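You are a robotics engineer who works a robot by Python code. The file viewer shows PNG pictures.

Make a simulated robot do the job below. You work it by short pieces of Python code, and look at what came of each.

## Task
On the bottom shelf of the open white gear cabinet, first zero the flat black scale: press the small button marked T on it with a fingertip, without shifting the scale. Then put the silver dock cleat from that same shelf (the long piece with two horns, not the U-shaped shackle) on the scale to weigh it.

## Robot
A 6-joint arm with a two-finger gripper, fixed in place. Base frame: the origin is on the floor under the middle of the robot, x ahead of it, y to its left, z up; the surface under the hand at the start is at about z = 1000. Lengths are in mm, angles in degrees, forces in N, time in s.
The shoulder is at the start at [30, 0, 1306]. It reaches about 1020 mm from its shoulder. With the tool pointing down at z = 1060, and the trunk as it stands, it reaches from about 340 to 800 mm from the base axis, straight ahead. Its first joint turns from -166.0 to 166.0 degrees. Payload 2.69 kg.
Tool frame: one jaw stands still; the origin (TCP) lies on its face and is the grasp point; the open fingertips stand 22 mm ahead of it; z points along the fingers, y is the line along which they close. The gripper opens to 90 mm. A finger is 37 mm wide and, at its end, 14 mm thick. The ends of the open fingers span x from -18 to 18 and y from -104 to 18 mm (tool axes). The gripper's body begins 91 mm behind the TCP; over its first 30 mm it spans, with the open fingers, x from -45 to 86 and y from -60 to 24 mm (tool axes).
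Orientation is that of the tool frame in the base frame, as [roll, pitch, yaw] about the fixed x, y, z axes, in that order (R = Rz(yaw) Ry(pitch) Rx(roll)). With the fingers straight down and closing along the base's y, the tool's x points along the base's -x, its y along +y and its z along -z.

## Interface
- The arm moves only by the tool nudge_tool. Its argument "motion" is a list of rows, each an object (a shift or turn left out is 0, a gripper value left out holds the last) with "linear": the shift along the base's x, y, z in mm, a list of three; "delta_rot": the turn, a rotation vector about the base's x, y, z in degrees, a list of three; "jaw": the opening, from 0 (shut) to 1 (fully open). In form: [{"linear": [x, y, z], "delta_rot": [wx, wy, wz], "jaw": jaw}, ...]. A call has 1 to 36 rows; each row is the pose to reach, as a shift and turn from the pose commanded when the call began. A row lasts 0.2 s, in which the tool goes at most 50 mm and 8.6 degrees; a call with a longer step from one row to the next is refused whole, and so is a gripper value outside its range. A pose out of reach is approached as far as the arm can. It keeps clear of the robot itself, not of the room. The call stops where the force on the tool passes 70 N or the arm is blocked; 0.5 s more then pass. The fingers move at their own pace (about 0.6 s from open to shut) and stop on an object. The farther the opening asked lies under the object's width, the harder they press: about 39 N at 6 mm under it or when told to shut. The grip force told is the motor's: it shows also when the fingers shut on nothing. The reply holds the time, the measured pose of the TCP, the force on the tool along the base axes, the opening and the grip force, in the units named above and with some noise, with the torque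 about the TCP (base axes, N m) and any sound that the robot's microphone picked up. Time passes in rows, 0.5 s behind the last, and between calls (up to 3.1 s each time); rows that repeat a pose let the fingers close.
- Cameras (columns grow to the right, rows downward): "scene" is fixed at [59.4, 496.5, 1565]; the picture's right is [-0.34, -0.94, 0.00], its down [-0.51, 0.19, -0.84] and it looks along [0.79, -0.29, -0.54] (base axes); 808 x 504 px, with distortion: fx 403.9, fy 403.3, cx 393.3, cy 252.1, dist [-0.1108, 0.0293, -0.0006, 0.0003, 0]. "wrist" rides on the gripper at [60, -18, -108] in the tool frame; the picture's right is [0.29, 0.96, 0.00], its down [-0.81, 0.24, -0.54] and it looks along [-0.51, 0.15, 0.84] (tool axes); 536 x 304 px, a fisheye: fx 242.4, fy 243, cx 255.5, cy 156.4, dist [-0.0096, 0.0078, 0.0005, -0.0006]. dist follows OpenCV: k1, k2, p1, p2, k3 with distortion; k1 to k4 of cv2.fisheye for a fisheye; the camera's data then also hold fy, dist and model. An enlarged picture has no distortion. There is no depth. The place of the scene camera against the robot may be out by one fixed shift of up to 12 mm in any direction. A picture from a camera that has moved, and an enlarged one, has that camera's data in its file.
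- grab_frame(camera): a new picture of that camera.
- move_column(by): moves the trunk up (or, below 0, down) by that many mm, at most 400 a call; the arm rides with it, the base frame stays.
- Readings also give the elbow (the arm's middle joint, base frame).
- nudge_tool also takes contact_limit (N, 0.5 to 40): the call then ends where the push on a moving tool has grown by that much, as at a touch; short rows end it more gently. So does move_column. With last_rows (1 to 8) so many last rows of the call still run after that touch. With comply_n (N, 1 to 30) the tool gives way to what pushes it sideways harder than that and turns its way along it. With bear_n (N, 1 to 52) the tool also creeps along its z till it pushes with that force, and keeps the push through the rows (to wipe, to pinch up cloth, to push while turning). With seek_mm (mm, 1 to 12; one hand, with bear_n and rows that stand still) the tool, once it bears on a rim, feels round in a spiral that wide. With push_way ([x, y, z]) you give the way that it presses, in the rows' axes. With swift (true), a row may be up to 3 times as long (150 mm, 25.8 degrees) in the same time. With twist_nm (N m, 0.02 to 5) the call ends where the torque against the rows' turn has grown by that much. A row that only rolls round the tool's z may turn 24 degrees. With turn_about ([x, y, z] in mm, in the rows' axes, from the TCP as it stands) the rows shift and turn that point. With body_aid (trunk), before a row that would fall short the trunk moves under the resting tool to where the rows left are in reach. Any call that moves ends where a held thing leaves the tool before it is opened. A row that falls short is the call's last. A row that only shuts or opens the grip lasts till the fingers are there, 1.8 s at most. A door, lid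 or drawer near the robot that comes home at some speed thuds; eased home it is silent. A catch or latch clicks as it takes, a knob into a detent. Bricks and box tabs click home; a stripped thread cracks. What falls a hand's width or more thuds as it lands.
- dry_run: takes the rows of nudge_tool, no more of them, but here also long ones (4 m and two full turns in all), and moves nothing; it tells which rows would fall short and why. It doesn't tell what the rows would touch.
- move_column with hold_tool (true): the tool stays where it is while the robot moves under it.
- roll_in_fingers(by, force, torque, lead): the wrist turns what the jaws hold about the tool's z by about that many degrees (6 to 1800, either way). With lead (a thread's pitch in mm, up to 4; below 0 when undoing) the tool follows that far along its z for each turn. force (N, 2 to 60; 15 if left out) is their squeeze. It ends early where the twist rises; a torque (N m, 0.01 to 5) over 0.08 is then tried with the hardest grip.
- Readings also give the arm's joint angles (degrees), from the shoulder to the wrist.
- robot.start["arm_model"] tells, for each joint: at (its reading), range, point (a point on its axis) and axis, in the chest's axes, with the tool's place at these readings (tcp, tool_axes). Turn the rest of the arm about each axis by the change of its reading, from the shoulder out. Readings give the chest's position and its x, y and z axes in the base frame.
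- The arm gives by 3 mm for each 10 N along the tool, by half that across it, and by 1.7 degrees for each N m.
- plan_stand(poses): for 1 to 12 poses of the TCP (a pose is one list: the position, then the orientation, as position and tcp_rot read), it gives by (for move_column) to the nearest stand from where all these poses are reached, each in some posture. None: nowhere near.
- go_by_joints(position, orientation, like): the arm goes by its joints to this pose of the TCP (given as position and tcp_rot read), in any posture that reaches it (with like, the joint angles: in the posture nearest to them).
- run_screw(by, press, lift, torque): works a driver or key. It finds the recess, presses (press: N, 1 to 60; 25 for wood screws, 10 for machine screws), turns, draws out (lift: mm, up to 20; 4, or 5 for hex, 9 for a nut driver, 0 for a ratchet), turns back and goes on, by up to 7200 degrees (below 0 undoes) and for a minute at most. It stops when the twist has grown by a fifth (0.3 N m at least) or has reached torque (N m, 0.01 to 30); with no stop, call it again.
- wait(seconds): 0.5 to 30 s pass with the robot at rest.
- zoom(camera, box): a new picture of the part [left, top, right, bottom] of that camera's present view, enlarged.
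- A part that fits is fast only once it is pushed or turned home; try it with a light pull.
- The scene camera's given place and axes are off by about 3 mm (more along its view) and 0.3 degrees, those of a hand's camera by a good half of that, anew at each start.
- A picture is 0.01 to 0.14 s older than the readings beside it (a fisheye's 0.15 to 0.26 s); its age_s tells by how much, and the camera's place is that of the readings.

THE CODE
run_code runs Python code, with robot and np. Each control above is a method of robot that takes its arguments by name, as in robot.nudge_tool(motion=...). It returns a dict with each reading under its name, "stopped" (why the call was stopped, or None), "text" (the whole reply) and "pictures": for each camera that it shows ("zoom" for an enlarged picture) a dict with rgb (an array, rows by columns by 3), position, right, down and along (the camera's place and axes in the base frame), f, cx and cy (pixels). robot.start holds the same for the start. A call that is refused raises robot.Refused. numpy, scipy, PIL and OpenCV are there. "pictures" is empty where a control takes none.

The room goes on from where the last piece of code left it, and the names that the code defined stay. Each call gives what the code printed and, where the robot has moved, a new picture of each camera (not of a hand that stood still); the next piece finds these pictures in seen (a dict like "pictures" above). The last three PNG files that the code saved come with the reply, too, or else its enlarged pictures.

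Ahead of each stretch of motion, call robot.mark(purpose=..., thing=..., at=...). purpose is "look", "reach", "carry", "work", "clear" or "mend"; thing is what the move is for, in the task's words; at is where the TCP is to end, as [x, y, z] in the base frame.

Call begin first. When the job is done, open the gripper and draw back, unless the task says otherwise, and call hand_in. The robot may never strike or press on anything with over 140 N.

Request:
begin()

```text
The code runs in /workdir/runs/start0.
t: 0.0
position: [448.1, -38.1, 1265.9]
tcp_rot: [-180.0, -0.1, -180.0]
wrist_force: [-0.5, -1.3, -0.5]
ft_torque: [-0.02, 0.01, 0.01]
gripper_width: 90.1
grasp_force: 0.0
joint angles: [5.3, 8.0, 0.0, 119.5, 0.0, 52.4, -5.3]
elbow: [124.2, -8.2, 1702.0]
trunk travel left (down, up): [-375.0, 165.0]
chest position: [2.4, -1.3, 1305.9]
chest axes: [[1.0, 0.0, -0.0022], [0.0, 1.0, 0.0002], [0.0022, -0.0002, 1.0]]
at 0 s; pictures: scene, wrist
```

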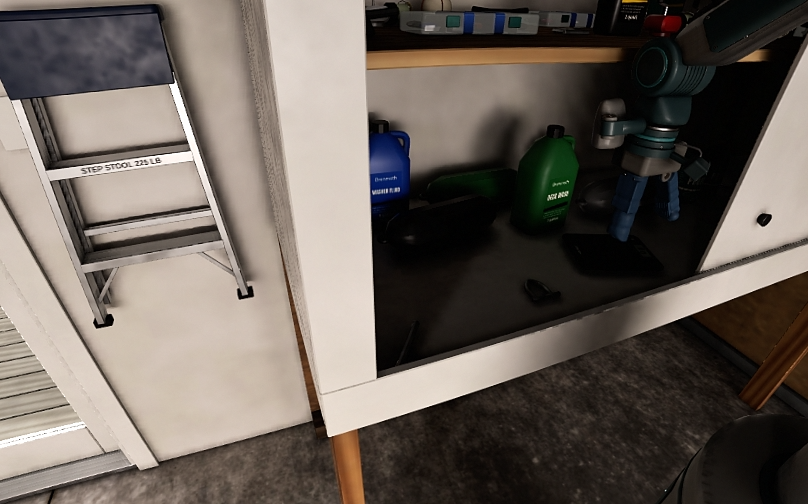

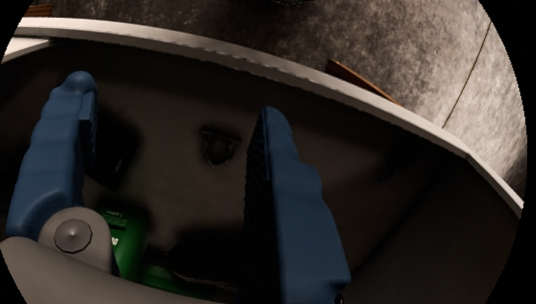

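```python
import numpy as np, cv2
from PIL import Image
print(robot.start.keys())
for k,v in robot.start['pictures'].items():
    print(k,{a:(b if a!='rgb' else b.shape) for a,b in v.items()})
print(robot.start['arm_model'])
def br(rgb,g=0.5,s=1):
    a=(np.clip(rgb/255.0,0,1)**g*255).astype(np.uint8)
    if s!=1: a=cv2.resize(a,None,fx=s,fy=s,interpolation=cv2.INTER_CUBIC)
    return a
def sv(name,rgb,g=0.5,s=1):
    Image.fromarray(br(rgb,g,s)).save(name)
z=robot.zoom(camera='scene',box=[360,130,740,390])
Z0=z['pictures']['zoom']
print({a:(b if a!='rgb' else b.shape) for a,b in Z0.items()})
sv('a.png',Z0['rgb'],0.45)
sv('b.png',robot.start['pictures']['wrist']['rgb'],0.45,2)
sv('c.png',robot.start['pictures']['scene']['rgb'],0.5,1.5)
```

```text
dict_keys(['stopped', 'text', 't', 'position', 'tcp_rot', 'wrist_force', 'ft_torque', 'gripper_width', 'grasp_force', 'joint angles', 'elbow', 'trunk travel left (down, up)', 'chest position', 'chest axes', 'pictures', 'arm_model'])
scene {'position': array([  59.4,  496.5, 1565. ]), 'right': array([-0.3449, -0.9386,  0.    ]), 'down': array([-0.5108,  0.1877, -0.839 ]), 'along': array([ 0.7875, -0.2894, -0.5442]), 'f': 403.9, 'cx': 393.3, 'cy': 252.1, 'fy': 403.3, 'dist': array([-0.1108,  0.0293, -0.0006,  0.0003,  0.    ]), 'model': 'radial', 'age_s': 0.135, 'rgb': (504, 808, 3)}
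wrist {'position': array([ 387.3,  -57.3, 1373.7]), 'right': array([-0.2884,  0.9575,  0.0015]), 'down': array([0.8086, 0.2427, 0.5361]), 'along': array([ 0.5129,  0.1559, -0.8442]), 'f': 242.4, 'cx': 255.5, 'cy': 156.4, 'fy': 243.0, 'dist': array([-0.0096,  0.0078,  0.0005, -0.0006]), 'model': 'fisheye', 'age_s': 0.187, 'rgb': (304, 536, 3)}
{'at': [5.29, 8.04, 0.0, 119.53, 0.0, 52.36, -5.29], 'range': [[-164.0, 164.0], [-84.0, 118.0], [0.0, 0.0], [2.0, 147.0], [-164.0, 164.0], [-115.0, 115.0], [-172.0, 172.0]], 'point': [[27.6, 0.2, -172.4], [27.2, 0.3, 0.7], [43.9, -1.3, 121.3], [121.8, -8.5, 397.0], [240.4, -19.5, 355.6], [441.7, -38.1, 200.8], [441.9, -38.2, 130.8]], 'axis': [[0.0022, -0.0002, -1.0], [0.0922, 0.9957, 0.0], [0.0, 0.0, 0.0], [0.0922, 0.9957, 0.0], [0.7905, -0.0732, -0.608], [0.0922, 0.9957, 0.0], [0.0034, -0.0003, -1.0]], 'slides': [False, False, False, False, False, False, False], 'tcp': [442.5, -38.2, -37.2], 'tool_axes': [[-1.0, 0.0, -0.0034], [0.0, 1.0, -0.0003], [0.0034, -0.0003, -1.0]]}
{'position': array([  59.4,  496.5, 1565. ]), 'right': array([-0.3449, -0.9386,  0.    ]), 'down': array([-0.5108,  0.1877, -0.839 ]), 'along': array([ 0.7875, -0.2894, -0.5442]), 'f': 722.5, 'cx': 96.4, 'cy': 236.9, 'age_s': 0.135, 'rgb': (507, 808, 3)}
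at 0 s; pictures: a.png, b.png, c.png
```

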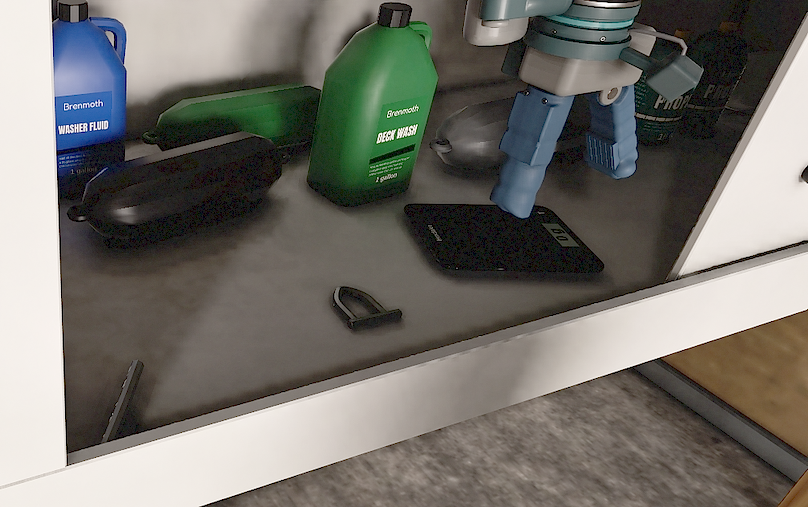

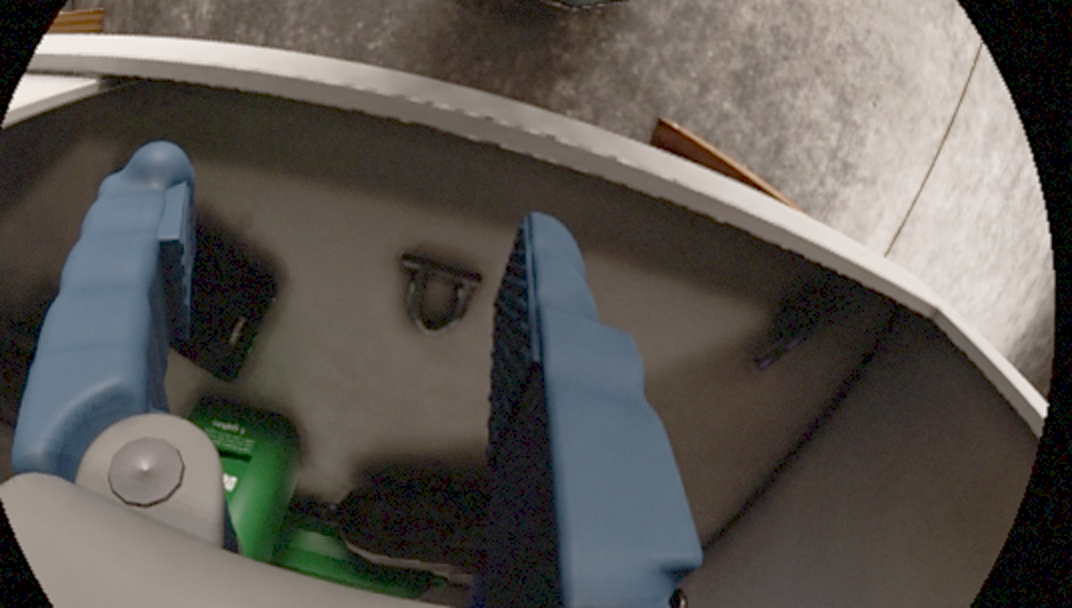

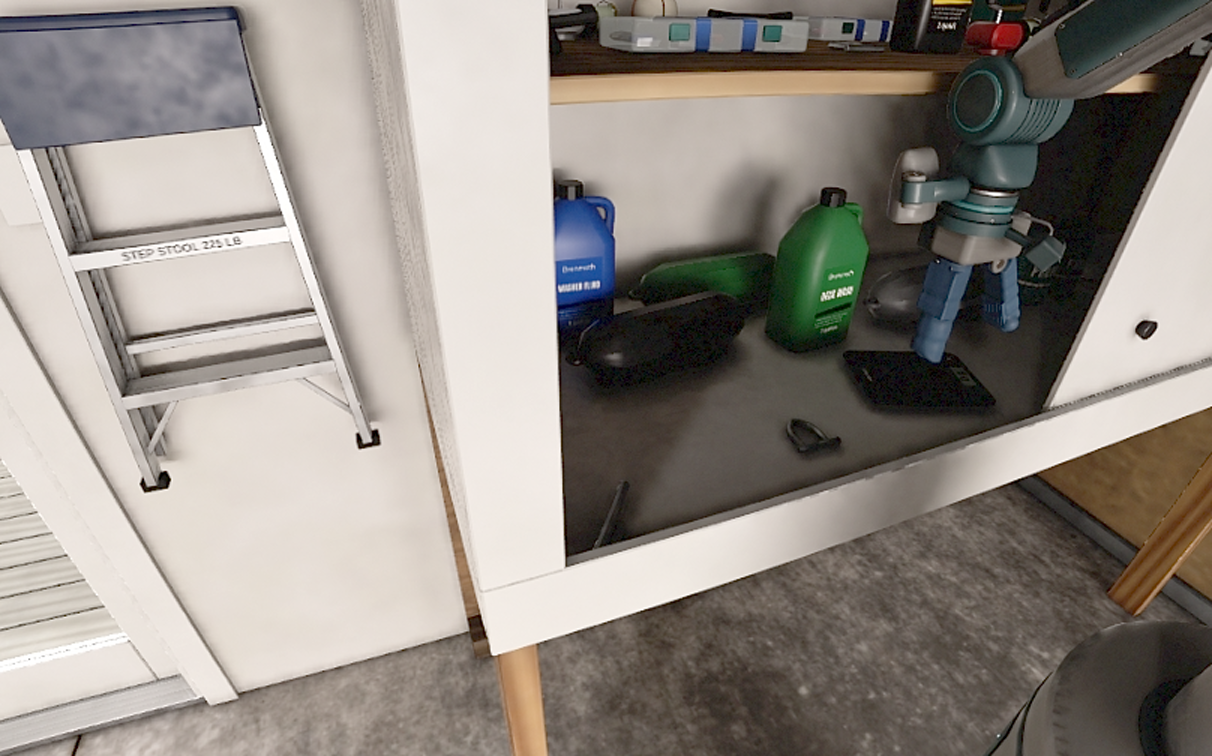

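```python
def zavg(cam,box,n=6):
    acc=None
    for i in range(n):
        p=robot.zoom(camera=cam,box=box)['pictures']['zoom']
        acc=p['rgb'].astype(float) if acc is None else acc+p['rgb']
    p=dict(p); p['rgb']=acc/n
    return p
Z1=zavg('scene',[550,205,685,290]); sv('a.png',Z1['rgb'],0.4)
Z2=zavg('scene',[350,295,485,380]); sv('b.png',Z2['rgb'],0.45)
Z3=zavg('wrist',[350,110,460,210]); sv('c.png',Z3['rgb'],0.45)
for Z in (Z1,Z2,Z3): print({a:(b if a!='rgb' else b.shape) for a,b in Z.items()})
```

```text
{'position': array([  59.4,  496.5, 1565. ]), 'right': array([-0.3449, -0.9386,  0.    ]), 'down': array([-0.5108,  0.1877, -0.839 ]), 'along': array([ 0.7875, -0.2894, -0.5442]), 'f': 2184.2, 'cx': -861.5, 'cy': 278.7, 'age_s': 0.135, 'rgb': (507, 808, 3)}
{'position': array([  59.4,  496.5, 1565. ]), 'right': array([-0.3449, -0.9386,  0.    ]), 'down': array([-0.5108,  0.1877, -0.839 ]), 'along': array([ 0.7875, -0.2894, -0.5442]), 'f': 2343.8, 'cx': 260.4, 'cy': -249.6, 'age_s': 0.135, 'rgb': (507, 808, 3)}
{'position': array([ 387.3,  -57.3, 1373.7]), 'right': array([-0.2884,  0.9575,  0.0015]), 'down': array([0.8086, 0.2427, 0.5361]), 'along': array([ 0.5129,  0.1559, -0.8442]), 'f': 718.7, 'cx': -295.7, 'cy': 252.6, 'age_s': 0.187, 'rgb': (536, 536, 3)}
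at 0 s; pictures: a.png, b.png, c.png
```

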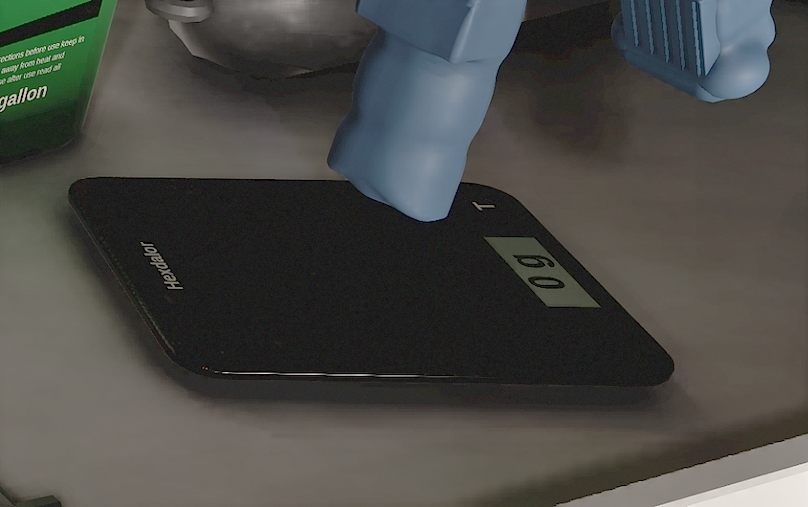

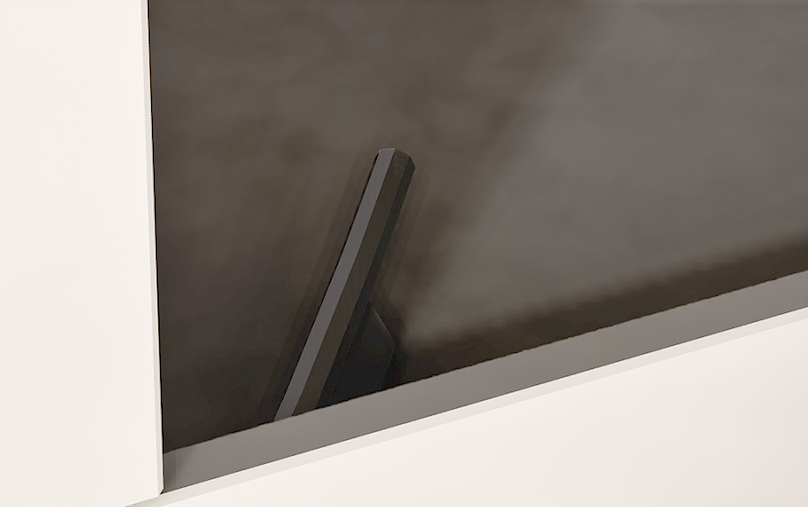

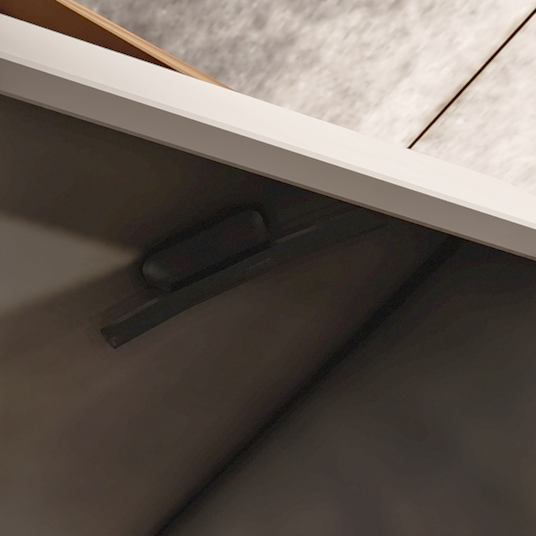

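```python
def ray(P,u,v):
    fy=P.get('fy',P['f'])
    if 'dist' in P and P.get('model'):
        K=np.array([[P['f'],0,P['cx']],[0,fy,P['cy']],[0,0,1]])
        pt=np.array([[[u,v]]],float)
        if P['model']=='fisheye': x,y=cv2.fisheye.undistortPoints(pt,K,np.array(P['dist']))[0,0]
        else: x,y=cv2.undistortPointsIter(pt,K,np.array(P['dist']),None,None,(3,100,1e-9))[0,0]
    else:
        x=(u-P['cx'])/P['f']; y=(v-P['cy'])/fy
    d=P['along']+x*P['right']+y*P['down']
    return np.array(P['position'],float),d/np.linalg.norm(d)
def onpl(P,u,v,val,ax=2):
    o,d=ray(P,u,v); return o+d*(val-o[ax])/d[ax]
def tri(*obs):
    A=np.zeros((3,3));b=np.zeros(3);R=[]
    for P,u,v in obs:
        o,d=ray(P,u,v); M=np.eye(3)-np.outer(d,d); A+=M;b+=M@o;R.append((M,o))
    X=np.linalg.solve(A,b)
    return X.round(1),[round(float(np.linalg.norm(M@(X-o))),1) for M,o in R]
def proj(P,X):
    d=np.array(X,float)-P['position']; c=np.array([d@P['right'],d@P['down'],d@P['along']])
    fy=P.get('fy',P['f'])
    if 'dist' in P and P.get('model'):
        K=np.array([[P['f'],0,P['cx']],[0,fy,P['cy']],[0,0,1]])
        if P['model']=='fisheye': return cv2.fisheye.projectPoints(c.reshape(1,1,3),np.zeros(3),np.zeros(3),K,np.array(P['dist']))[0].ravel()
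        return cv2.projectPoints(c.reshape(1,1,3),np.zeros(3),np.zeros(3),K,np.array(P['dist']))[0].ravel()
    return np.array([P['cx']+P['f']*c[0]/c[2],P['cy']+fy*c[1]/c[2]])
Z4=zavg('wrist',[70,90,170,200]); sv('a.png',Z4['rgb'],0.4)
Z5=zavg('wrist',[180,105,260,185]); sv('b.png',Z5['rgb'],0.45)
Z6=zavg('scene',[490,250,625,335]); sv('c.png',Z6['rgb'],0.45)
print(tri((Z2,392,150),(Z3,112,343)))
```

```text
(array([ 582.4,  258.5, 1037.6]), [0.3, 0.3])
at 0 s; pictures: a.png, b.png, c.png
```

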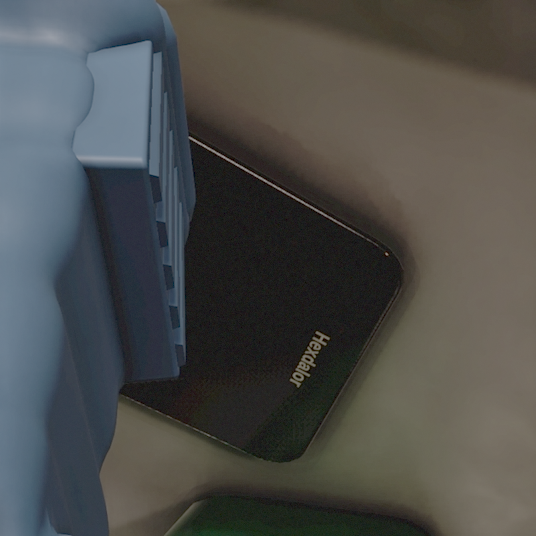

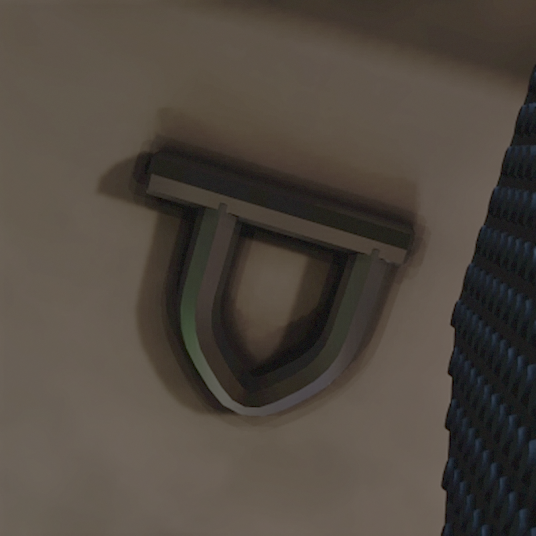

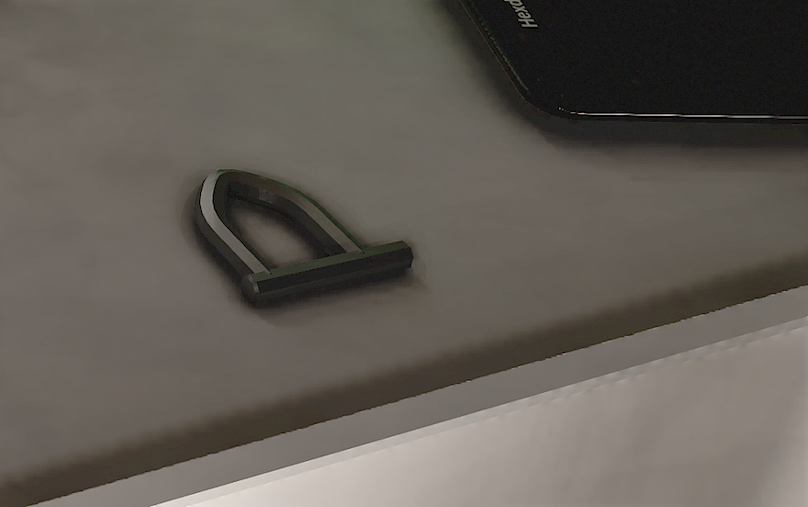

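```python
S0=robot.start['pictures']['scene']; W0=robot.start['pictures']['wrist']
print('logo H',tri((Z1,175,287),(Z4,321,335)))
print('logo r',tri((Z1,146,243),(Z4,295,385)))
print('shackle apex',tri((Z6,222,172),(Z5,246,409)))
print('shackle joint',tri((Z6,268,270),(Z5,375,252)),tri((Z6,360,250),(Z5,223,207)))
for z in (1010,1015,1020,1025):
    print(z,'T',onpl(Z1,484,206,z).round(1),'corners',[onpl(Z1,u,v,z).round(0) for u,v in [(60,177),(190,374),(690,388),(487,183)]])
# finger check
print(proj(Z1,[448.1,-38.1,1244]),proj(Z1,[448.1-18,-38.1+7,1244]),proj(Z1,[448.1+18,-38.1+7,1244]))
Z7=zavg('scene',[300,300,500,440],3); sv('a.png',Z7['rgb'],0.7)
Z8=zavg('scene',[640,180,808,320],3); sv('b.png',Z8['rgb'],0.6)
Z9=zavg('wrist',[400,100,536,260],3); sv('c.png',Z9['rgb'],0.6)
```

```text
logo H (array([ 689.5, -245.3, 1012.4]), [1.6, 1.6])
logo r (array([ 724.1, -258.2, 1014. ]), [2.3, 2.3])
shackle apex (array([ 651.2,  -55.7, 1006.5]), [1.4, 1.4])
shackle joint (array([ 590.5,  -32.7, 1007.4]), [0.9, 0.9]) (array([ 589.1,  -74.6, 1006.8]), [1.0, 1.0])
1010 T [ 695.8 -442.9 1010. ] corners [array([ 791., -266., 1010.]), array([ 632., -204., 1010.]), array([ 549., -400., 1010.]), array([ 712., -463., 1010.])]
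1015 T [ 690.1 -434.4 1015. ] corners [array([ 784., -259., 1015.]), array([ 627., -198., 1015.]), array([ 544., -392., 1015.]), array([ 706., -454., 1015.])]
1020 T [ 684.4 -426.  1020. ] corners [array([ 778., -252., 1020.]), array([ 622., -191., 1020.]), array([ 540., -384., 1020.]), array([ 701., -446., 1020.])]
1025 T [ 678.6 -417.5 1025. ] corners [array([ 771., -246., 1025.]), array([ 616., -185., 1025.]), array([ 536., -376., 1025.]), array([ 695., -437., 1025.])]
[402.31617945 177.05735141] [434.10060168 211.45985685] [335.51341476 152.38713663]
at 0 s; pictures: a.png, b.png, c.png
```

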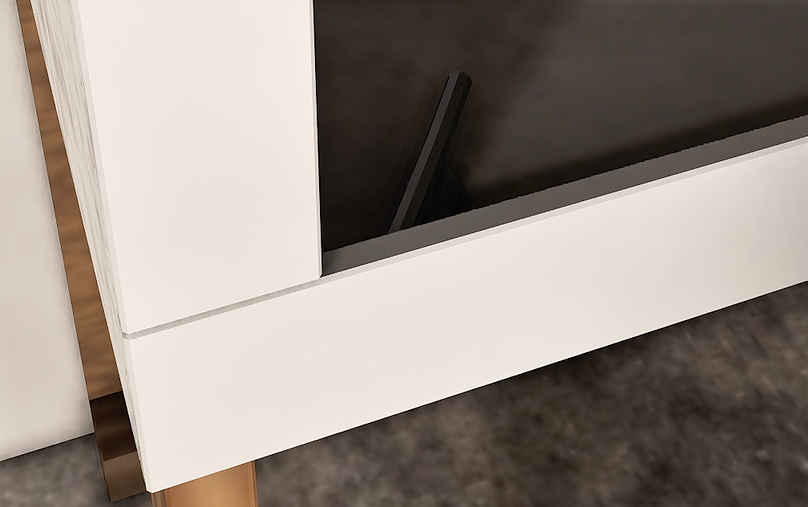

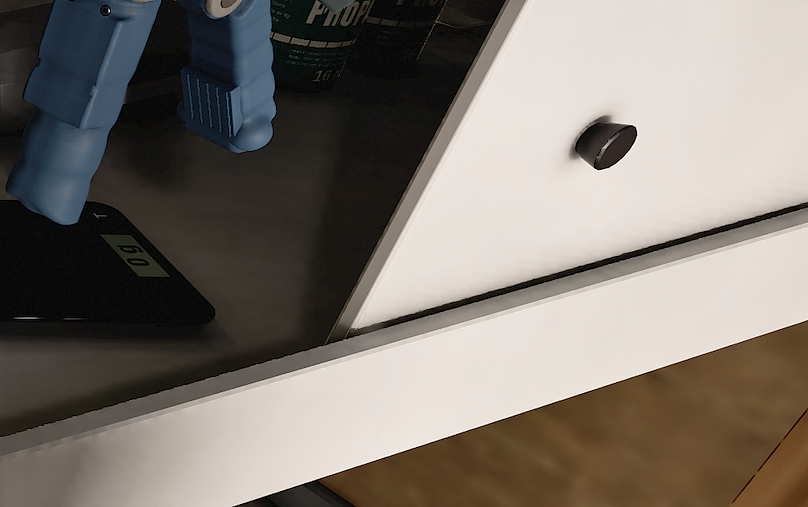

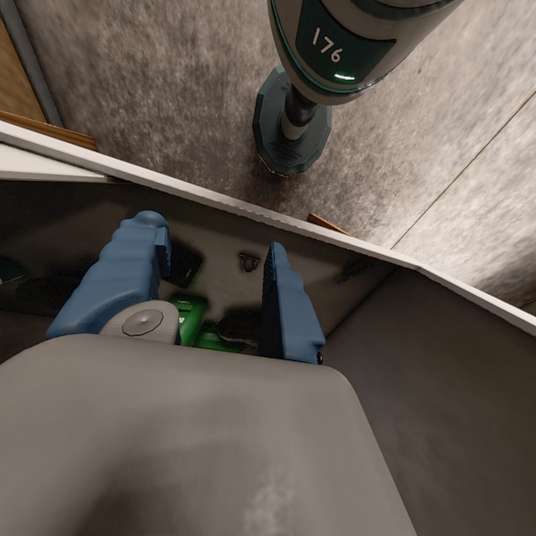

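```python
def plane_of(P,p1,p2):
    o,d1=ray(P,*p1); _,d2=ray(P,*p2); n=np.cross(d1,d2); n/=np.linalg.norm(n); return n,n@o
def line2(a,b):
    d=np.cross(a[0],b[0]); d/=np.linalg.norm(d)
    out=[]
    for y in (-400,0,300):
        out.append(np.linalg.solve(np.array([a[0],b[0],[0,1,0]]),[a[1],b[1],y]).round(1))
    return d.round(3),out
print({a:(b if a!='rgb' else b.shape) for a,b in Z9.items()})
# inner top edge of lip
print('inner',line2(plane_of(Z2,(165,453),(807,271)),plane_of(Z3,(0,92),(535,258))))
print('outer',line2(plane_of(Z2,(165,491),(807,306)),plane_of(Z3,(0,58),(535,227))))
for z in (1040,1060,1080,1100):
    print(z,'stile corner',onpl(Z7,321,276,z).round(0),onpl(Z9,420,265,z).round(0),'outer',onpl(Z7,128,337,z).round(0),'door',onpl(Z8,345,338,z).round(0),onpl(Z9,125,183,z).round(0))
print(tri((Z7,321,276),(W0,468,153)))
Z10=zavg('scene',[340,0,808,160],3); sv('a.png',Z10['rgb'],0.6)
Z11=zavg('wrist',[430,120,520,220],3); sv('b.png',Z11['rgb'],0.6)
Z12=zavg('wrist',[10,10,110,80],3); sv('c.png',Z12['rgb'],0.6)
```

```text
{'position': array([ 387.3,  -57.3, 1373.7]), 'right': array([-0.2884,  0.9575,  0.0015]), 'down': array([0.8086, 0.2427, 0.5361]), 'along': array([ 0.5129,  0.1559, -0.8442]), 'f': 125.0, 'cx': 267.8, 'cy': 267.8, 'age_s': 0.187, 'rgb': (536, 536, 3)}
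inner (array([ 0.003, -1.   , -0.011]), [array([ 453.5, -400. , 1075.7]), array([ 452.5,    0. , 1079.9]), array([ 451.7,  300. , 1083. ])])
outer (array([ 0.005, -1.   , -0.014]), [array([ 441.2, -400. , 1076.2]), array([ 439.3,    0. , 1081.8]), array([ 437.8,  300. , 1086. ])])
1040 stile corner [ 475.  373. 1040.] [ 443.  457. 1040.] outer [ 472.  464. 1040.] door [ 484. -414. 1040.] [ 468. -361. 1040.]
1060 stile corner [ 459.  378. 1060.] [ 440.  426. 1060.] outer [ 457.  465. 1060.] door [ 468. -379. 1060.] [ 463. -343. 1060.]
1080 stile corner [ 443.  382. 1080.] [ 437.  395. 1080.] outer [ 441.  466. 1080.] door [ 452. -345. 1080.] [ 459. -325. 1080.]
1100 stile corner [ 427.  387. 1100.] [ 433.  364. 1100.] outer [ 425.  468. 1100.] door [ 436. -310. 1100.] [ 454. -307. 1100.]
(array([ 437.8,  383.8, 1086.2]), [0.2, 0.2])
at 0 s; pictures: a.png, b.png, c.png
```

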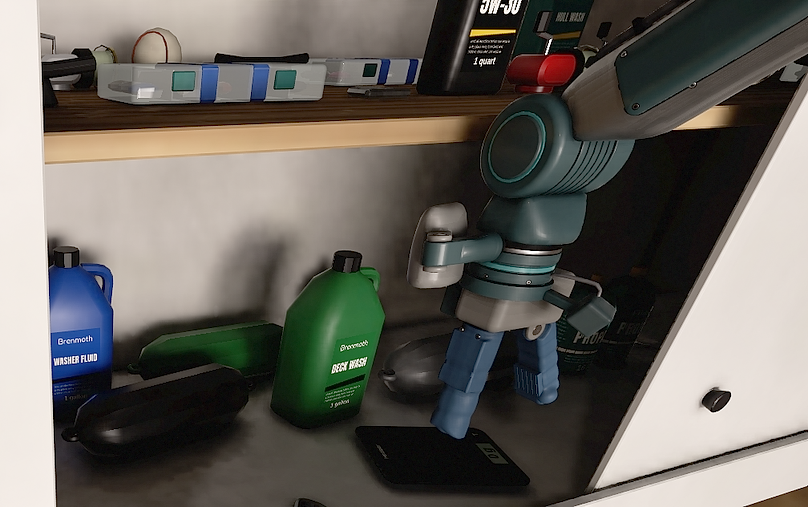

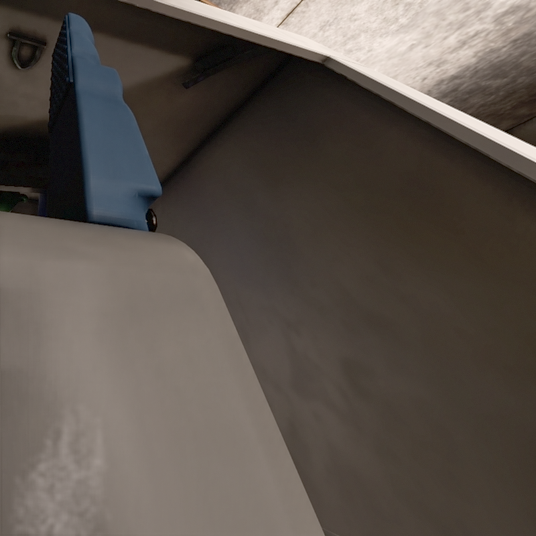

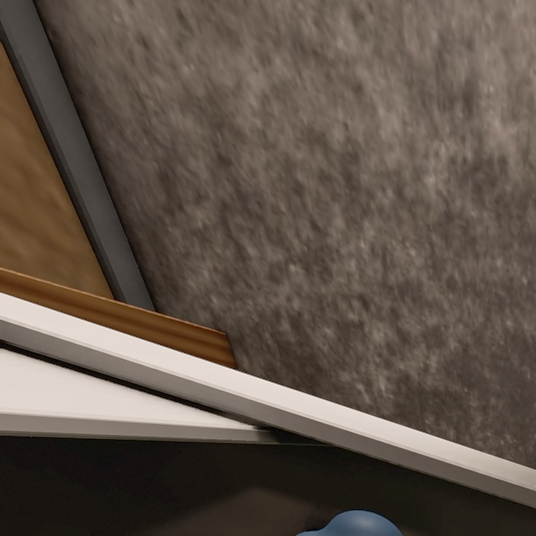

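```python
print({a:(b if a!='rgb' else b.shape) for a,b in Z10.items()})
for X in (470,500,550,600,650,700,750,800):
    print(X,'top',onpl(Z10,46,136,X,0).round(0),onpl(Z10,470,115,X,0).round(0),'bottom',onpl(Z10,46,163,X,0).round(0),onpl(Z10,470,140,X,0).round(0))
o,d1=ray(Z10,132,50);_,d2=ray(Z10,182,50)
ang=np.arccos(d1@d2); D=74/ang; print('ball',o+D*(d1+d2)/2)
# back wall foot
print('backwall',onpl(Z10,120,372,1000),onpl(Z10,390,330,1000))
print('jug',onpl(Z10,305,428,1000),onpl(Z10,360,416,1000),onpl(Z10,272,405,1000))
print('left wall',onpl(Z3,160,535,1000),onpl(Z3,460,240,1000))
Z13=zavg('scene',[360,0,560,100],3); sv('a.png',Z13['rgb'],0.6)
Z14=zavg('scene',[660,0,808,110],3); sv('b.png',Z14['rgb'],0.5)
Z15=zavg('scene',[560,60,740,250],3); sv('c.png',Z15['rgb'],0.5)
```

```text
{'position': array([  59.4,  496.5, 1565. ]), 'right': array([-0.3449, -0.9386,  0.    ]), 'down': array([-0.5108,  0.1877, -0.839 ]), 'along': array([ 0.7875, -0.2894, -0.5442]), 'f': 630.2, 'cx': 86.9, 'cy': 455.0, 'age_s': 0.135, 'rgb': (507, 808, 3)}
470 top [ 470.  372. 1519.] [ 470.   34. 1521.] bottom [ 470.  373. 1504.] [ 470.   26. 1503.]
500 top [ 500.  363. 1516.] [ 500.    0. 1518.] bottom [ 500.  364. 1500.] [ 500.   -8. 1499.]
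550 top [ 550.  348. 1510.] [ 550.  -56. 1512.] bottom [ 550.  349. 1492.] [ 550.  -65. 1491.]
600 top [ 600.  333. 1505.] [ 600. -112. 1507.] bottom [ 600.  334. 1485.] [ 600. -122. 1484.]
650 top [ 650.  318. 1499.] [ 650. -169. 1502.] bottom [ 650.  318. 1477.] [ 650. -180. 1477.]
700 top [ 700.  303. 1493.] [ 700. -225. 1496.] bottom [ 700.  303. 1470.] [ 700. -237. 1469.]
750 top [ 750.  287. 1488.] [ 750. -281. 1491.] bottom [ 750.  288. 1462.] [ 750. -294. 1462.]
800 top [ 800.  272. 1482.] [ 800. -338. 1486.] bottom [ 800.  273. 1455.] [ 800. -351. 1454.]
ball [1068.57328055   14.7736429  1560.30368271]
backwall [1149.35238346   23.05834101 1000.        ] [1140.59284753 -667.13318541 1000.        ]
jug [ 826.4609905  -195.24872239 1000.        ] [ 827.97026026 -315.81625022 1000.        ] [ 919.05246655 -189.55990887 1000.        ]
left wall [ 769.95735807  449.77699362 1000.        ] [ 473.03678435  450.79589912 1000.        ]
at 0 s; pictures: a.png, b.png, c.png
```

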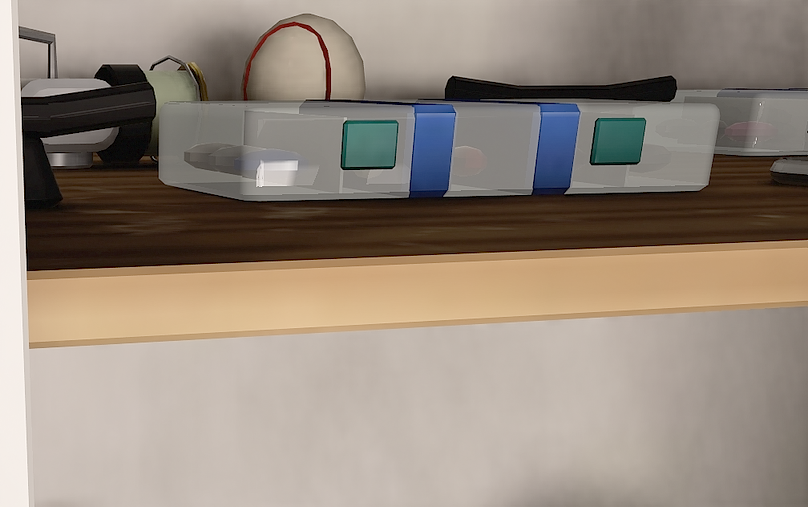

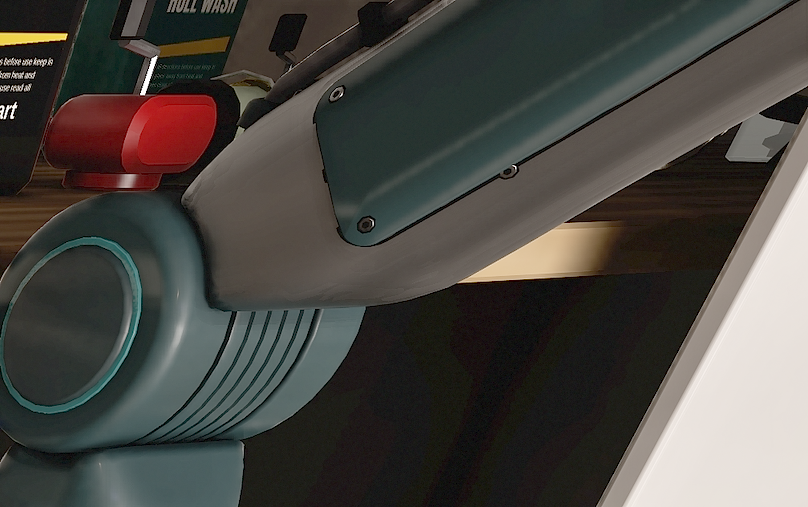

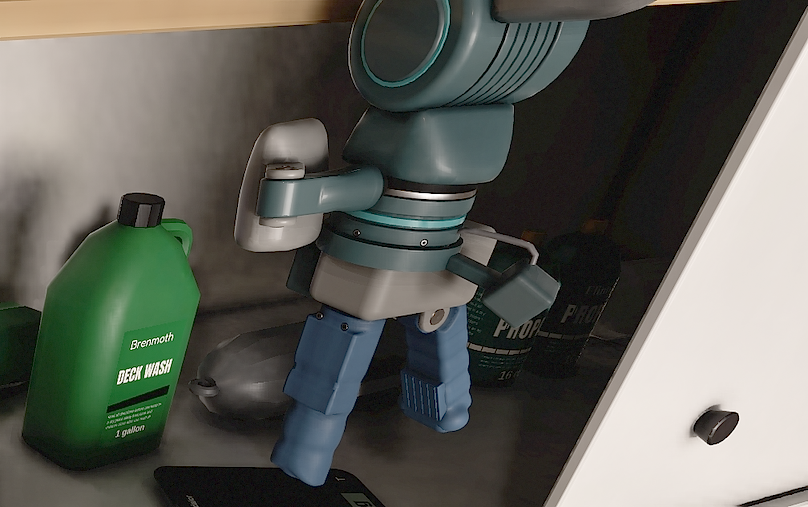

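```python
def stretch(name,rgb,lo=None,hi=None,blur=0,g=0.7):
    a=rgb.astype(np.float32)
    if blur: a=cv2.GaussianBlur(a,(0,0),blur)
    lo=np.percentile(a,1) if lo is None else lo; hi=np.percentile(a,90) if hi is None else hi
    Image.fromarray((np.clip((a-lo)/(hi-lo),0,1)**g*255).astype(np.uint8)).save(name)
Z16=zavg('scene',[600,222,680,282],16); stretch('a.png',Z16['rgb'],0,14,1.2)
Z17=zavg('wrist',[360,120,450,200],16); stretch('b.png',Z17['rgb'],0,35,0.8)
im=br(Z15['rgb'],0.5).copy()
from scipy.spatial.transform import Rotation as Rot
p0=np.array(robot.start['position']); R0=Rot.from_euler('xyz',robot.start['tcp_rot'],degrees=True).as_matrix()
for q in [(18,0,22),(-18,0,22),(18,14,22),(-18,14,22),(18,-90,22),(-18,-90,22),(18,-104,22),(60,-18,-108),(0,0,-238),(0,0,-168),(-45,24,-91),(45,24,-91),(-90,0,-170),(-60,60,-170)]:
    u=proj(Z15,p0+R0@np.array(q)); cv2.circle(im,tuple(int(x) for x in u),3,(255,0,0),-1); cv2.putText(im,str(q),(int(u[0])+4,int(u[1])),0,0.35,(255,255,0),1)
Image.fromarray(im).save('c.png')
print('door',line2(plane_of(Z8,(345,338),(527,0)),plane_of(Z12,(0,413),(270,430)))[0])
a=plane_of(Z8,(345,338),(527,0)); b=plane_of(Z12,(0,413),(270,430))
for z in (1100,1300): print(np.linalg.solve(np.array([a[0],b[0],[0,0,1]]),[a[1],b[1],z]))
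a=plane_of(Z8,(327,343),(508,0)); b=plane_of(Z12,(0,435),(290,443))
for z in (1100,1300): print(np.linalg.solve(np.array([a[0],b[0],[0,0,1]]),[a[1],b[1],z]))
```

```text
door [ 0.015 -0.028  0.999]
[ 459.29852411 -360.46554218 1100.        ]
[ 462.21454244 -366.12240711 1300.        ]
[ 469.98927464 -366.68250993 1100.        ]
[ 473.85653411 -373.42325385 1300.        ]
at 0 s; pictures: a.png, b.png, c.png
```

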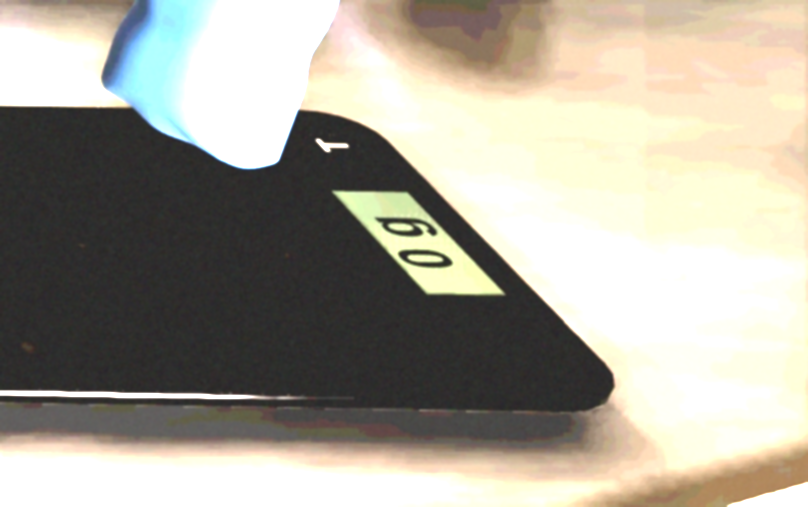

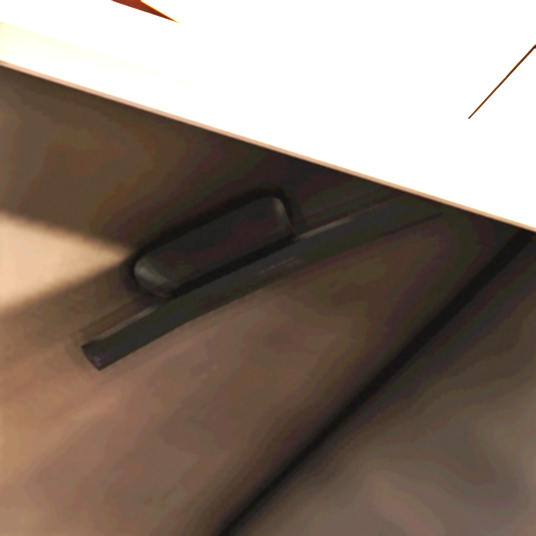

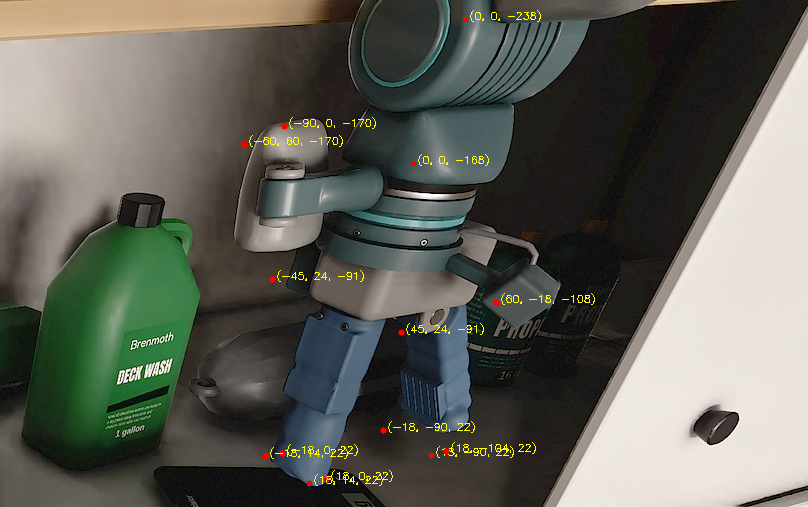

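```python
from scipy.optimize import least_squares
AM=robot.start['arm_model']
CH=np.array(robot.start['chest position'],float); CA=np.array(robot.start['chest axes'],float).T
def fk(q,dz=0):
    R=np.eye(3);t=np.zeros(3);pts=[]
    for i in range(7):
        p=np.array(AM['point'][i]);a=np.array(AM['axis'][i])
        pts.append(R@p+t)
        if np.linalg.norm(a)<0.5: continue
        Ri=Rot.from_rotvec(a/np.linalg.norm(a)*np.radians(q[i]-AM['at'][i])).as_matrix()
        t=t+R@(p-Ri@p);R=R@Ri
    tcp=R@np.array(AM['tcp'])+t; Rt=R@np.array(AM['tool_axes']).T
    f=lambda x:CA@x+CH+[0,0,dz]
    return f(tcp),CA@Rt,[f(p) for p in pts]
def ik(p,R,q0,dz=0):
    idx=[0,1,3,4,5,6]
    def full(x):
        q=np.zeros(7);q[idx]=x;return q
    def res(x):
        a,b,_=fk(full(x),dz); return np.r_[a-p,200*Rot.from_matrix(b@R.T).as_rotvec()]
    s=least_squares(res,np.array(q0,float)[idx]); return full(s.x),np.abs(s.fun).max()
BOX={'lip':([436,-1200,980],[455,470,1086]),'stile':([436,382,980],[456,470,2100]),'door':([455,-1200,1000],[478,-342,2100]),
 'wall':([436,448,980],[1150,470,2100]),'upper':([510,-1200,1465],[1150,470,1520]),'jug':([820,-330,1000],[940,-180,1300])}
def dbox(p,b): return np.linalg.norm(np.maximum(0,np.maximum(np.array(b[0])-p,p-np.array(b[1]))))
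def spheres(p,R,q,dz=0):
    _,_,P=fk(q,dz); S=[]
    for s in np.linspace(0,1,8): S.append(('fore',P[4]*(1-s)+P[5]*s,55))
    for s in np.linspace(0,1,4): S.append(('elbow',P[3]*(1-s)+P[4]*s,65))
    S.append(('wrist',P[5],68))
    for n,c,r in [('neck',(0,0,-170),55),('body',(0,-15,-115),55),('cam',(68,-18,-112),28),('white',(-10,85,-150),38),('white',(-10,85,-180),38),('white',(-55,60,-165),38),('fix',(0,8,5),20),('fix',(0,10,-30),22),('fix',(0,10,-65),22),('mov',(0,-95,0),22),('mov',(0,-80,-40),24)]:
        S.append((n,p+R@np.array(c),r))
    return S
def clear(poses,q0,dz=0,verbose=True):
    q=q0;best={}
    for i,(p,R) in enumerate(poses):
        q,e=ik(p,R,q,dz)
        if e>1: print('ik err',i,e)
        for n,c,r in spheres(p,R,q,dz):
            for bn,b in BOX.items():
                d=dbox(c,b)-r
                if bn not in best or d<best[bn][0]: best[bn]=(round(d),n,i)
    if verbose: print(best,'q end',q.round(0))
    return q
q0=np.array(robot.start['joint angles'])
print(fk(q0)[0],p0)
Rdown=np.diag([-1.,1,-1])
def orient(tilt,az,yaw):
    # fingers lean toward azimuth az by tilt; yaw about the vertical first
    ax=np.array([np.sin(np.radians(az)),-np.cos(np.radians(az)),0])
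    return Rot.from_rotvec(ax*np.radians(tilt)).as_matrix()@Rot.from_euler('z',yaw,degrees=True).as_matrix()@Rdown
T=np.array([690,-434,1015.])
tipc=np.array([15,9,21.])
for tilt,az,yaw in [(25,-60,-25),(30,-60,-25),(30,-70,-25),(35,-65,-25),(30,-60,-45)]:
    R=orient(tilt,az,yaw); p=T-R@tipc
    print(tilt,az,yaw,R[:,2].round(2),'g',(R.T@[0,0,-1]).round(2)); clear([(p+[0,0,40],R),(p,R)],q0)
Z18=zavg('wrist',[240,90,310,160],4); sv('a.png',Z18['rgb'],0.6)
Z19=zavg('scene',[590,195,660,250],4); sv('b.png',Z19['rgb'],0.6)
print('cans',onpl(Z10,575,372,1000),onpl(Z10,620,360,1000),'fender',onpl(Z10,400,398,1000))
```

```text
[ 444.89946233  -39.5731845  1268.1780007 ] [ 448.1  -38.1 1265.9]
25 -60 -25 [ 0.21 -0.37 -0.91] g [0.35 0.24 0.91]
{'lip': (125, 'cam', 1), 'stile': (509, 'elbow', 0), 'door': (19, 'fore', 1), 'wall': (575, 'elbow', 0), 'upper': (-7, 'elbow', 0), 'jug': (49, 'white', 0)} q end [ 30.  64.   0.  62. -22.  34.  12.]
30 -60 -25 [ 0.25 -0.43 -0.87] g [0.41 0.29 0.87]
{'lip': (119, 'cam', 1), 'stile': (502, 'elbow', 0), 'door': (27, 'fore', 1), 'wall': (567, 'elbow', 0), 'upper': (-6, 'elbow', 0), 'jug': (55, 'white', 0)} q end [ 29.  63.   0.  68. -34.  28.  23.]
30 -70 -25 [ 0.17 -0.47 -0.87] g [0.35 0.35 0.87]
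{'lip': (130, 'cam', 1), 'stile': (495, 'elbow', 0), 'door': (42, 'fore', 1), 'wall': (560, 'elbow', 0), 'upper': (-13, 'elbow', 0), 'jug': (39, 'white', 0)} q end [ 27.  65.   0.  63. -36.  35.  25.]
35 -65 -25 [ 0.24 -0.52 -0.82] g [0.44 0.37 0.82]
{'lip': (119, 'cam', 1), 'stile': (491, 'elbow', 0), 'door': (45, 'fore', 1), 'wall': (556, 'elbow', 0), 'upper': (-9, 'elbow', 0), 'jug': (54, 'white', 1)} q end [ 27.  62.   0.  70. -50.  28.  39.]
30 -60 -45 [ 0.25 -0.43 -0.87] g [0.48 0.13 0.87]
{'lip': (122, 'cam', 1), 'stile': (504, 'elbow', 0), 'door': (24, 'fore', 1), 'wall': (569, 'elbow', 0), 'upper': (-4, 'elbow', 0), 'jug': (61, 'white', 0)} q end [ 29.  62.   0.  69. -34.  27.  43.]
cans [ 824.94923619 -859.76216935 1000.        ] [  834.0724752  -1007.11784683  1000.        ] fender [ 858.48897376 -435.72492904 1000.        ]
at 0 s; pictures: a.png, b.png
```

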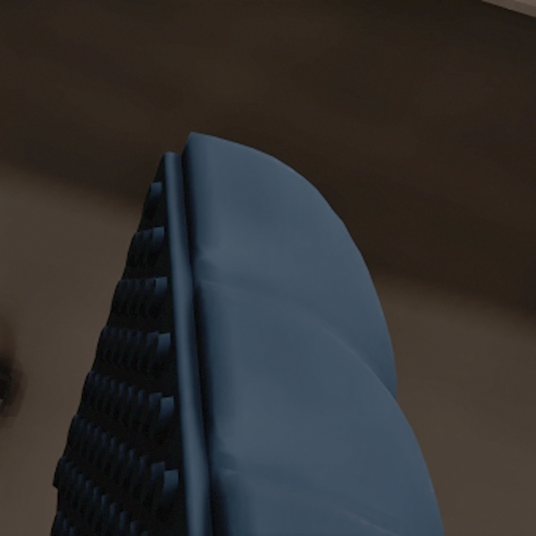

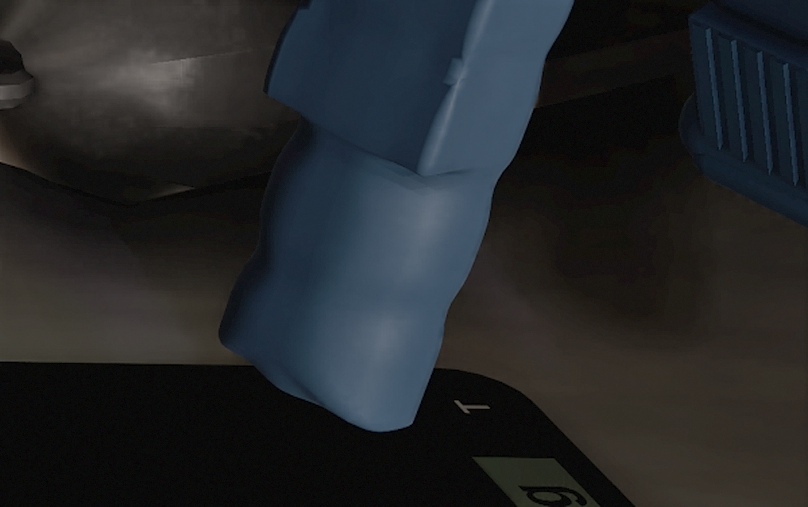

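```python
def totool(P,p,R):
    Q=dict(P); Q['position']=R.T@(np.array(P['position'])-p)
    for k in ('right','down','along'): Q[k]=R.T@P[k]
    return Q
Q18=totool(Z18,p0,R0); Q19=totool(Z19,p0,R0)
for uv in [(190,133),(240,143),(290,165),(330,205),(370,280),(395,380),(168,153)]:
    print(uv,onpl(Q18,*uv,18,0).round(1),onpl(Q18,*uv,15,0).round(1),onpl(Q18,*uv,22,2).round(1))
print(tri((Q18,190,133),(Q19,413,424)))
for uv in [(413,424),(378,432),(340,420),(280,392),(220,340)]: print(uv,onpl(Q19,*uv,22,2).round(1))
for dz in (-60,-100,-130):
  for tilt,az,yaw in [(30,-65,-25),(30,-65,-40)]:
    R=orient(tilt,az,yaw); p=T-R@tipc
    print(dz,tilt,az,yaw,'g',(R.T@[0,0,-1]).round(2)); clear([(p+[0,0,60],R),(p,R)],q0,dz)
# cleat
for uv in [(92,358),(440,212),(400,200),(420,205)]: print(uv,onpl(Z17,*uv,1037).round(0),onpl(Z17,*uv,1030).round(0))
for uv in [(135,275),(283,200),(150,255),(270,190),(170,296),(296,232)]: print('base',uv,onpl(Z17,*uv,1003).round(0))
print(onpl(Z2,392,150,1037),onpl(Z2,290,418,1037))
```

```text
(190, 133) [18.  -0.6 16.1] [15.   0.7 24.8] [16.   0.3 22. ]
(240, 143) [18.   3.3 17.1] [15.   4.9 25.8] [16.3  4.2 22. ]
(290, 165) [18.   7.  15.5] [15.   8.9 24.1] [15.7  8.4 22. ]
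(330, 205) [18.   9.5  9.8] [15.  11.5 18. ] [13.5 12.5 22. ]
(370, 280) [18.  11.1 -1.6] [15.  13.2  5.8] [ 8.4 17.8 22. ]
(395, 380) [ 18.   10.9 -15.4] [15. 13. -9.] [ 0.6 23.1 22. ]
(168, 153) [18.  -2.4 10.8] [15.  -1.2 19.1] [14.  -0.8 22. ]
(array([16. ,  0.2, 25.2]), [1.2, 1.2])
(413, 424) [21.2  5.7 22. ]
(378, 432) [21.1 13.6 22. ]
(340, 420) [15.7 16.6 22. ]
(280, 392) [ 4.7 18.8 22. ]
(220, 340) [-13.3  14.5  22. ]
-60 30 -65 -25 g [0.38 0.32 0.87]
{'lip': (124, 'cam', 1), 'stile': (491, 'elbow', 0), 'door': (35, 'fore', 1), 'wall': (557, 'elbow', 0), 'upper': (6, 'elbow', 0), 'jug': (47, 'white', 0)} q end [ 28.  58.   0.  66. -32.  35.  20.]
-60 30 -65 -40 g [0.45 0.21 0.87]
{'lip': (125, 'cam', 1), 'stile': (493, 'elbow', 0), 'door': (32, 'fore', 0), 'wall': (558, 'elbow', 0), 'upper': (7, 'fore', 0), 'jug': (50, 'white', 1)} q end [ 28.  58.   0.  67. -32.  34.  35.]
-100 30 -65 -25 g [0.38 0.32 0.87]
{'lip': (124, 'cam', 1), 'stile': (489, 'elbow', 0), 'door': (35, 'fore', 0), 'wall': (554, 'elbow', 0), 'upper': (20, 'elbow', 0), 'jug': (47, 'white', 0)} q end [ 28.  55.   0.  66. -29.  38.  17.]
-100 30 -65 -40 g [0.45 0.21 0.87]
{'lip': (125, 'cam', 1), 'stile': (490, 'elbow', 0), 'door': (32, 'fore', 0), 'wall': (555, 'elbow', 0), 'upper': (22, 'elbow', 0), 'jug': (50, 'white', 1)} q end [ 28.  55.   0.  67. -29.  37.  32.]
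-130 30 -65 -25 g [0.38 0.32 0.87]
{'lip': (124, 'cam', 1), 'stile': (487, 'elbow', 0), 'door': (35, 'fore', 0), 'wall': (552, 'elbow', 0), 'upper': (32, 'elbow', 0), 'jug': (47, 'white', 0)} q end [ 28.  53.   0.  65. -28.  41.  15.]
-130 30 -65 -40 g [0.45 0.21 0.87]
{'lip': (125, 'cam', 1), 'stile': (488, 'elbow', 0), 'door': (32, 'fore', 0), 'wall': (553, 'elbow', 0), 'upper': (34, 'elbow', 0), 'jug': (50, 'white', 1)} q end [ 28.  53.   0.  66. -28.  40.  30.]
(92, 358) [ 581.  256. 1037.] [ 585.  262. 1030.]
(440, 212) [ 467.  353. 1037.] [ 469.  362. 1030.]
(400, 200) [ 467.  332. 1037.] [ 469.  340. 1030.]
(420, 205) [ 467.  342. 1037.] [ 468.  350. 1030.]
base (135, 275) [ 548.  277. 1003.]
base (283, 200) [ 491.  318. 1003.]
base (150, 255) [ 536.  277. 1003.]
base (270, 190) [ 488.  309. 1003.]
base (170, 296) [ 554.  302. 1003.]
base (296, 232) [ 504.  337. 1003.]
[ 582.63962916  258.25476799 1037.        ] [ 489.2883369   329.44597489 1037.        ]
at 0 s; pictures: none, as the robot has not moved
```

```python
from scipy.spatial.transform import Slerp
def pose(r): return np.array(r['position'],float),Rot.from_euler('xyz',r['tcp_rot'],degrees=True).as_matrix()
def bez(C,s):
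    C=[np.array(c,float) for c in C]
    while len(C)>1: C=[a*(1-s)+b*s for a,b in zip(C[:-1],C[1:])]
    return C[0]
def path(C,Ra,Rb,n,rs=(0,1)):
    ss=np.linspace(0,1,400); P=np.array([bez(C,s) for s in ss]); L=np.r_[0,np.cumsum(np.linalg.norm(np.diff(P,axis=0),axis=1))]
    sl=Slerp([0,1],Rot.from_matrix([Ra,Rb])); out=[]
    for i in range(1,n+1):
        t=i/n; e=0.35*t+0.65*(0.5-0.5*np.cos(np.pi*t))
        p=np.array([np.interp(e*L[-1],L,P[:,k]) for k in range(3)])
        out.append((p,sl(float(np.clip((e-rs[0])/(rs[1]-rs[0]),0,1))).as_matrix()))
    return out
def rows(poses,pa,Ra,jaws=None):
    out=[]
    for i,(p,R) in enumerate(poses):
        r={'linear':[float(x) for x in (p-pa)],'delta_rot':[float(x) for x in Rot.from_matrix(R@Ra.T).as_rotvec(degrees=True)]}
        if jaws is not None: r['jaw']=float(jaws[i])
        out.append(r)
    return out
def steps(poses,pa,Ra):
    a=[(pa,Ra)]+list(poses)
    return max(np.linalg.norm(x[0]-y[0]) for x,y in zip(a[:-1],a[1:])).round(1),max(np.degrees(Rot.from_matrix(x[1]@y[1].T).magnitude()) for x,y in zip(a[:-1],a[1:])).round(1)
tipc=np.array([15,7,22.])
RT=orient(30,-65,-32); pT=T-RT@tipc
print(pT,RT.T@[0,0,-1],Rot.from_matrix(RT).as_euler('xyz',degrees=True))
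pa=p0+[0,0,-120]
PP=path([pa,[590,-90,1150],[665,-360,1130],pT+[0,0,32]],R0,RT,18,(0.05,0.9))
print(steps(PP,pa,R0)); clear(PP,q0,-120)
print(robot.plan_stand(poses=[list(pT)+list(Rot.from_matrix(RT).as_euler('xyz',degrees=True))])['text'])
```

```text
[ 693.43433875 -435.92532238 1042.24882477] [0.41933528 0.27231952 0.8660254 ] [-162.54437597   24.7926283   151.86517792]
(np.float64(37.2), np.float64(3.9))
{'lip': (35, 'fix', 0), 'stile': (302, 'white', 0), 'door': (35, 'fore', 17), 'wall': (368, 'white', 0), 'upper': (-3, 'fore', 8), 'jug': (46, 'white', 17)} q end [ 28.  51.   0.  65. -26.  42.  20.]
by: 0.0
at 0 s; pictures: scene, wrist
```

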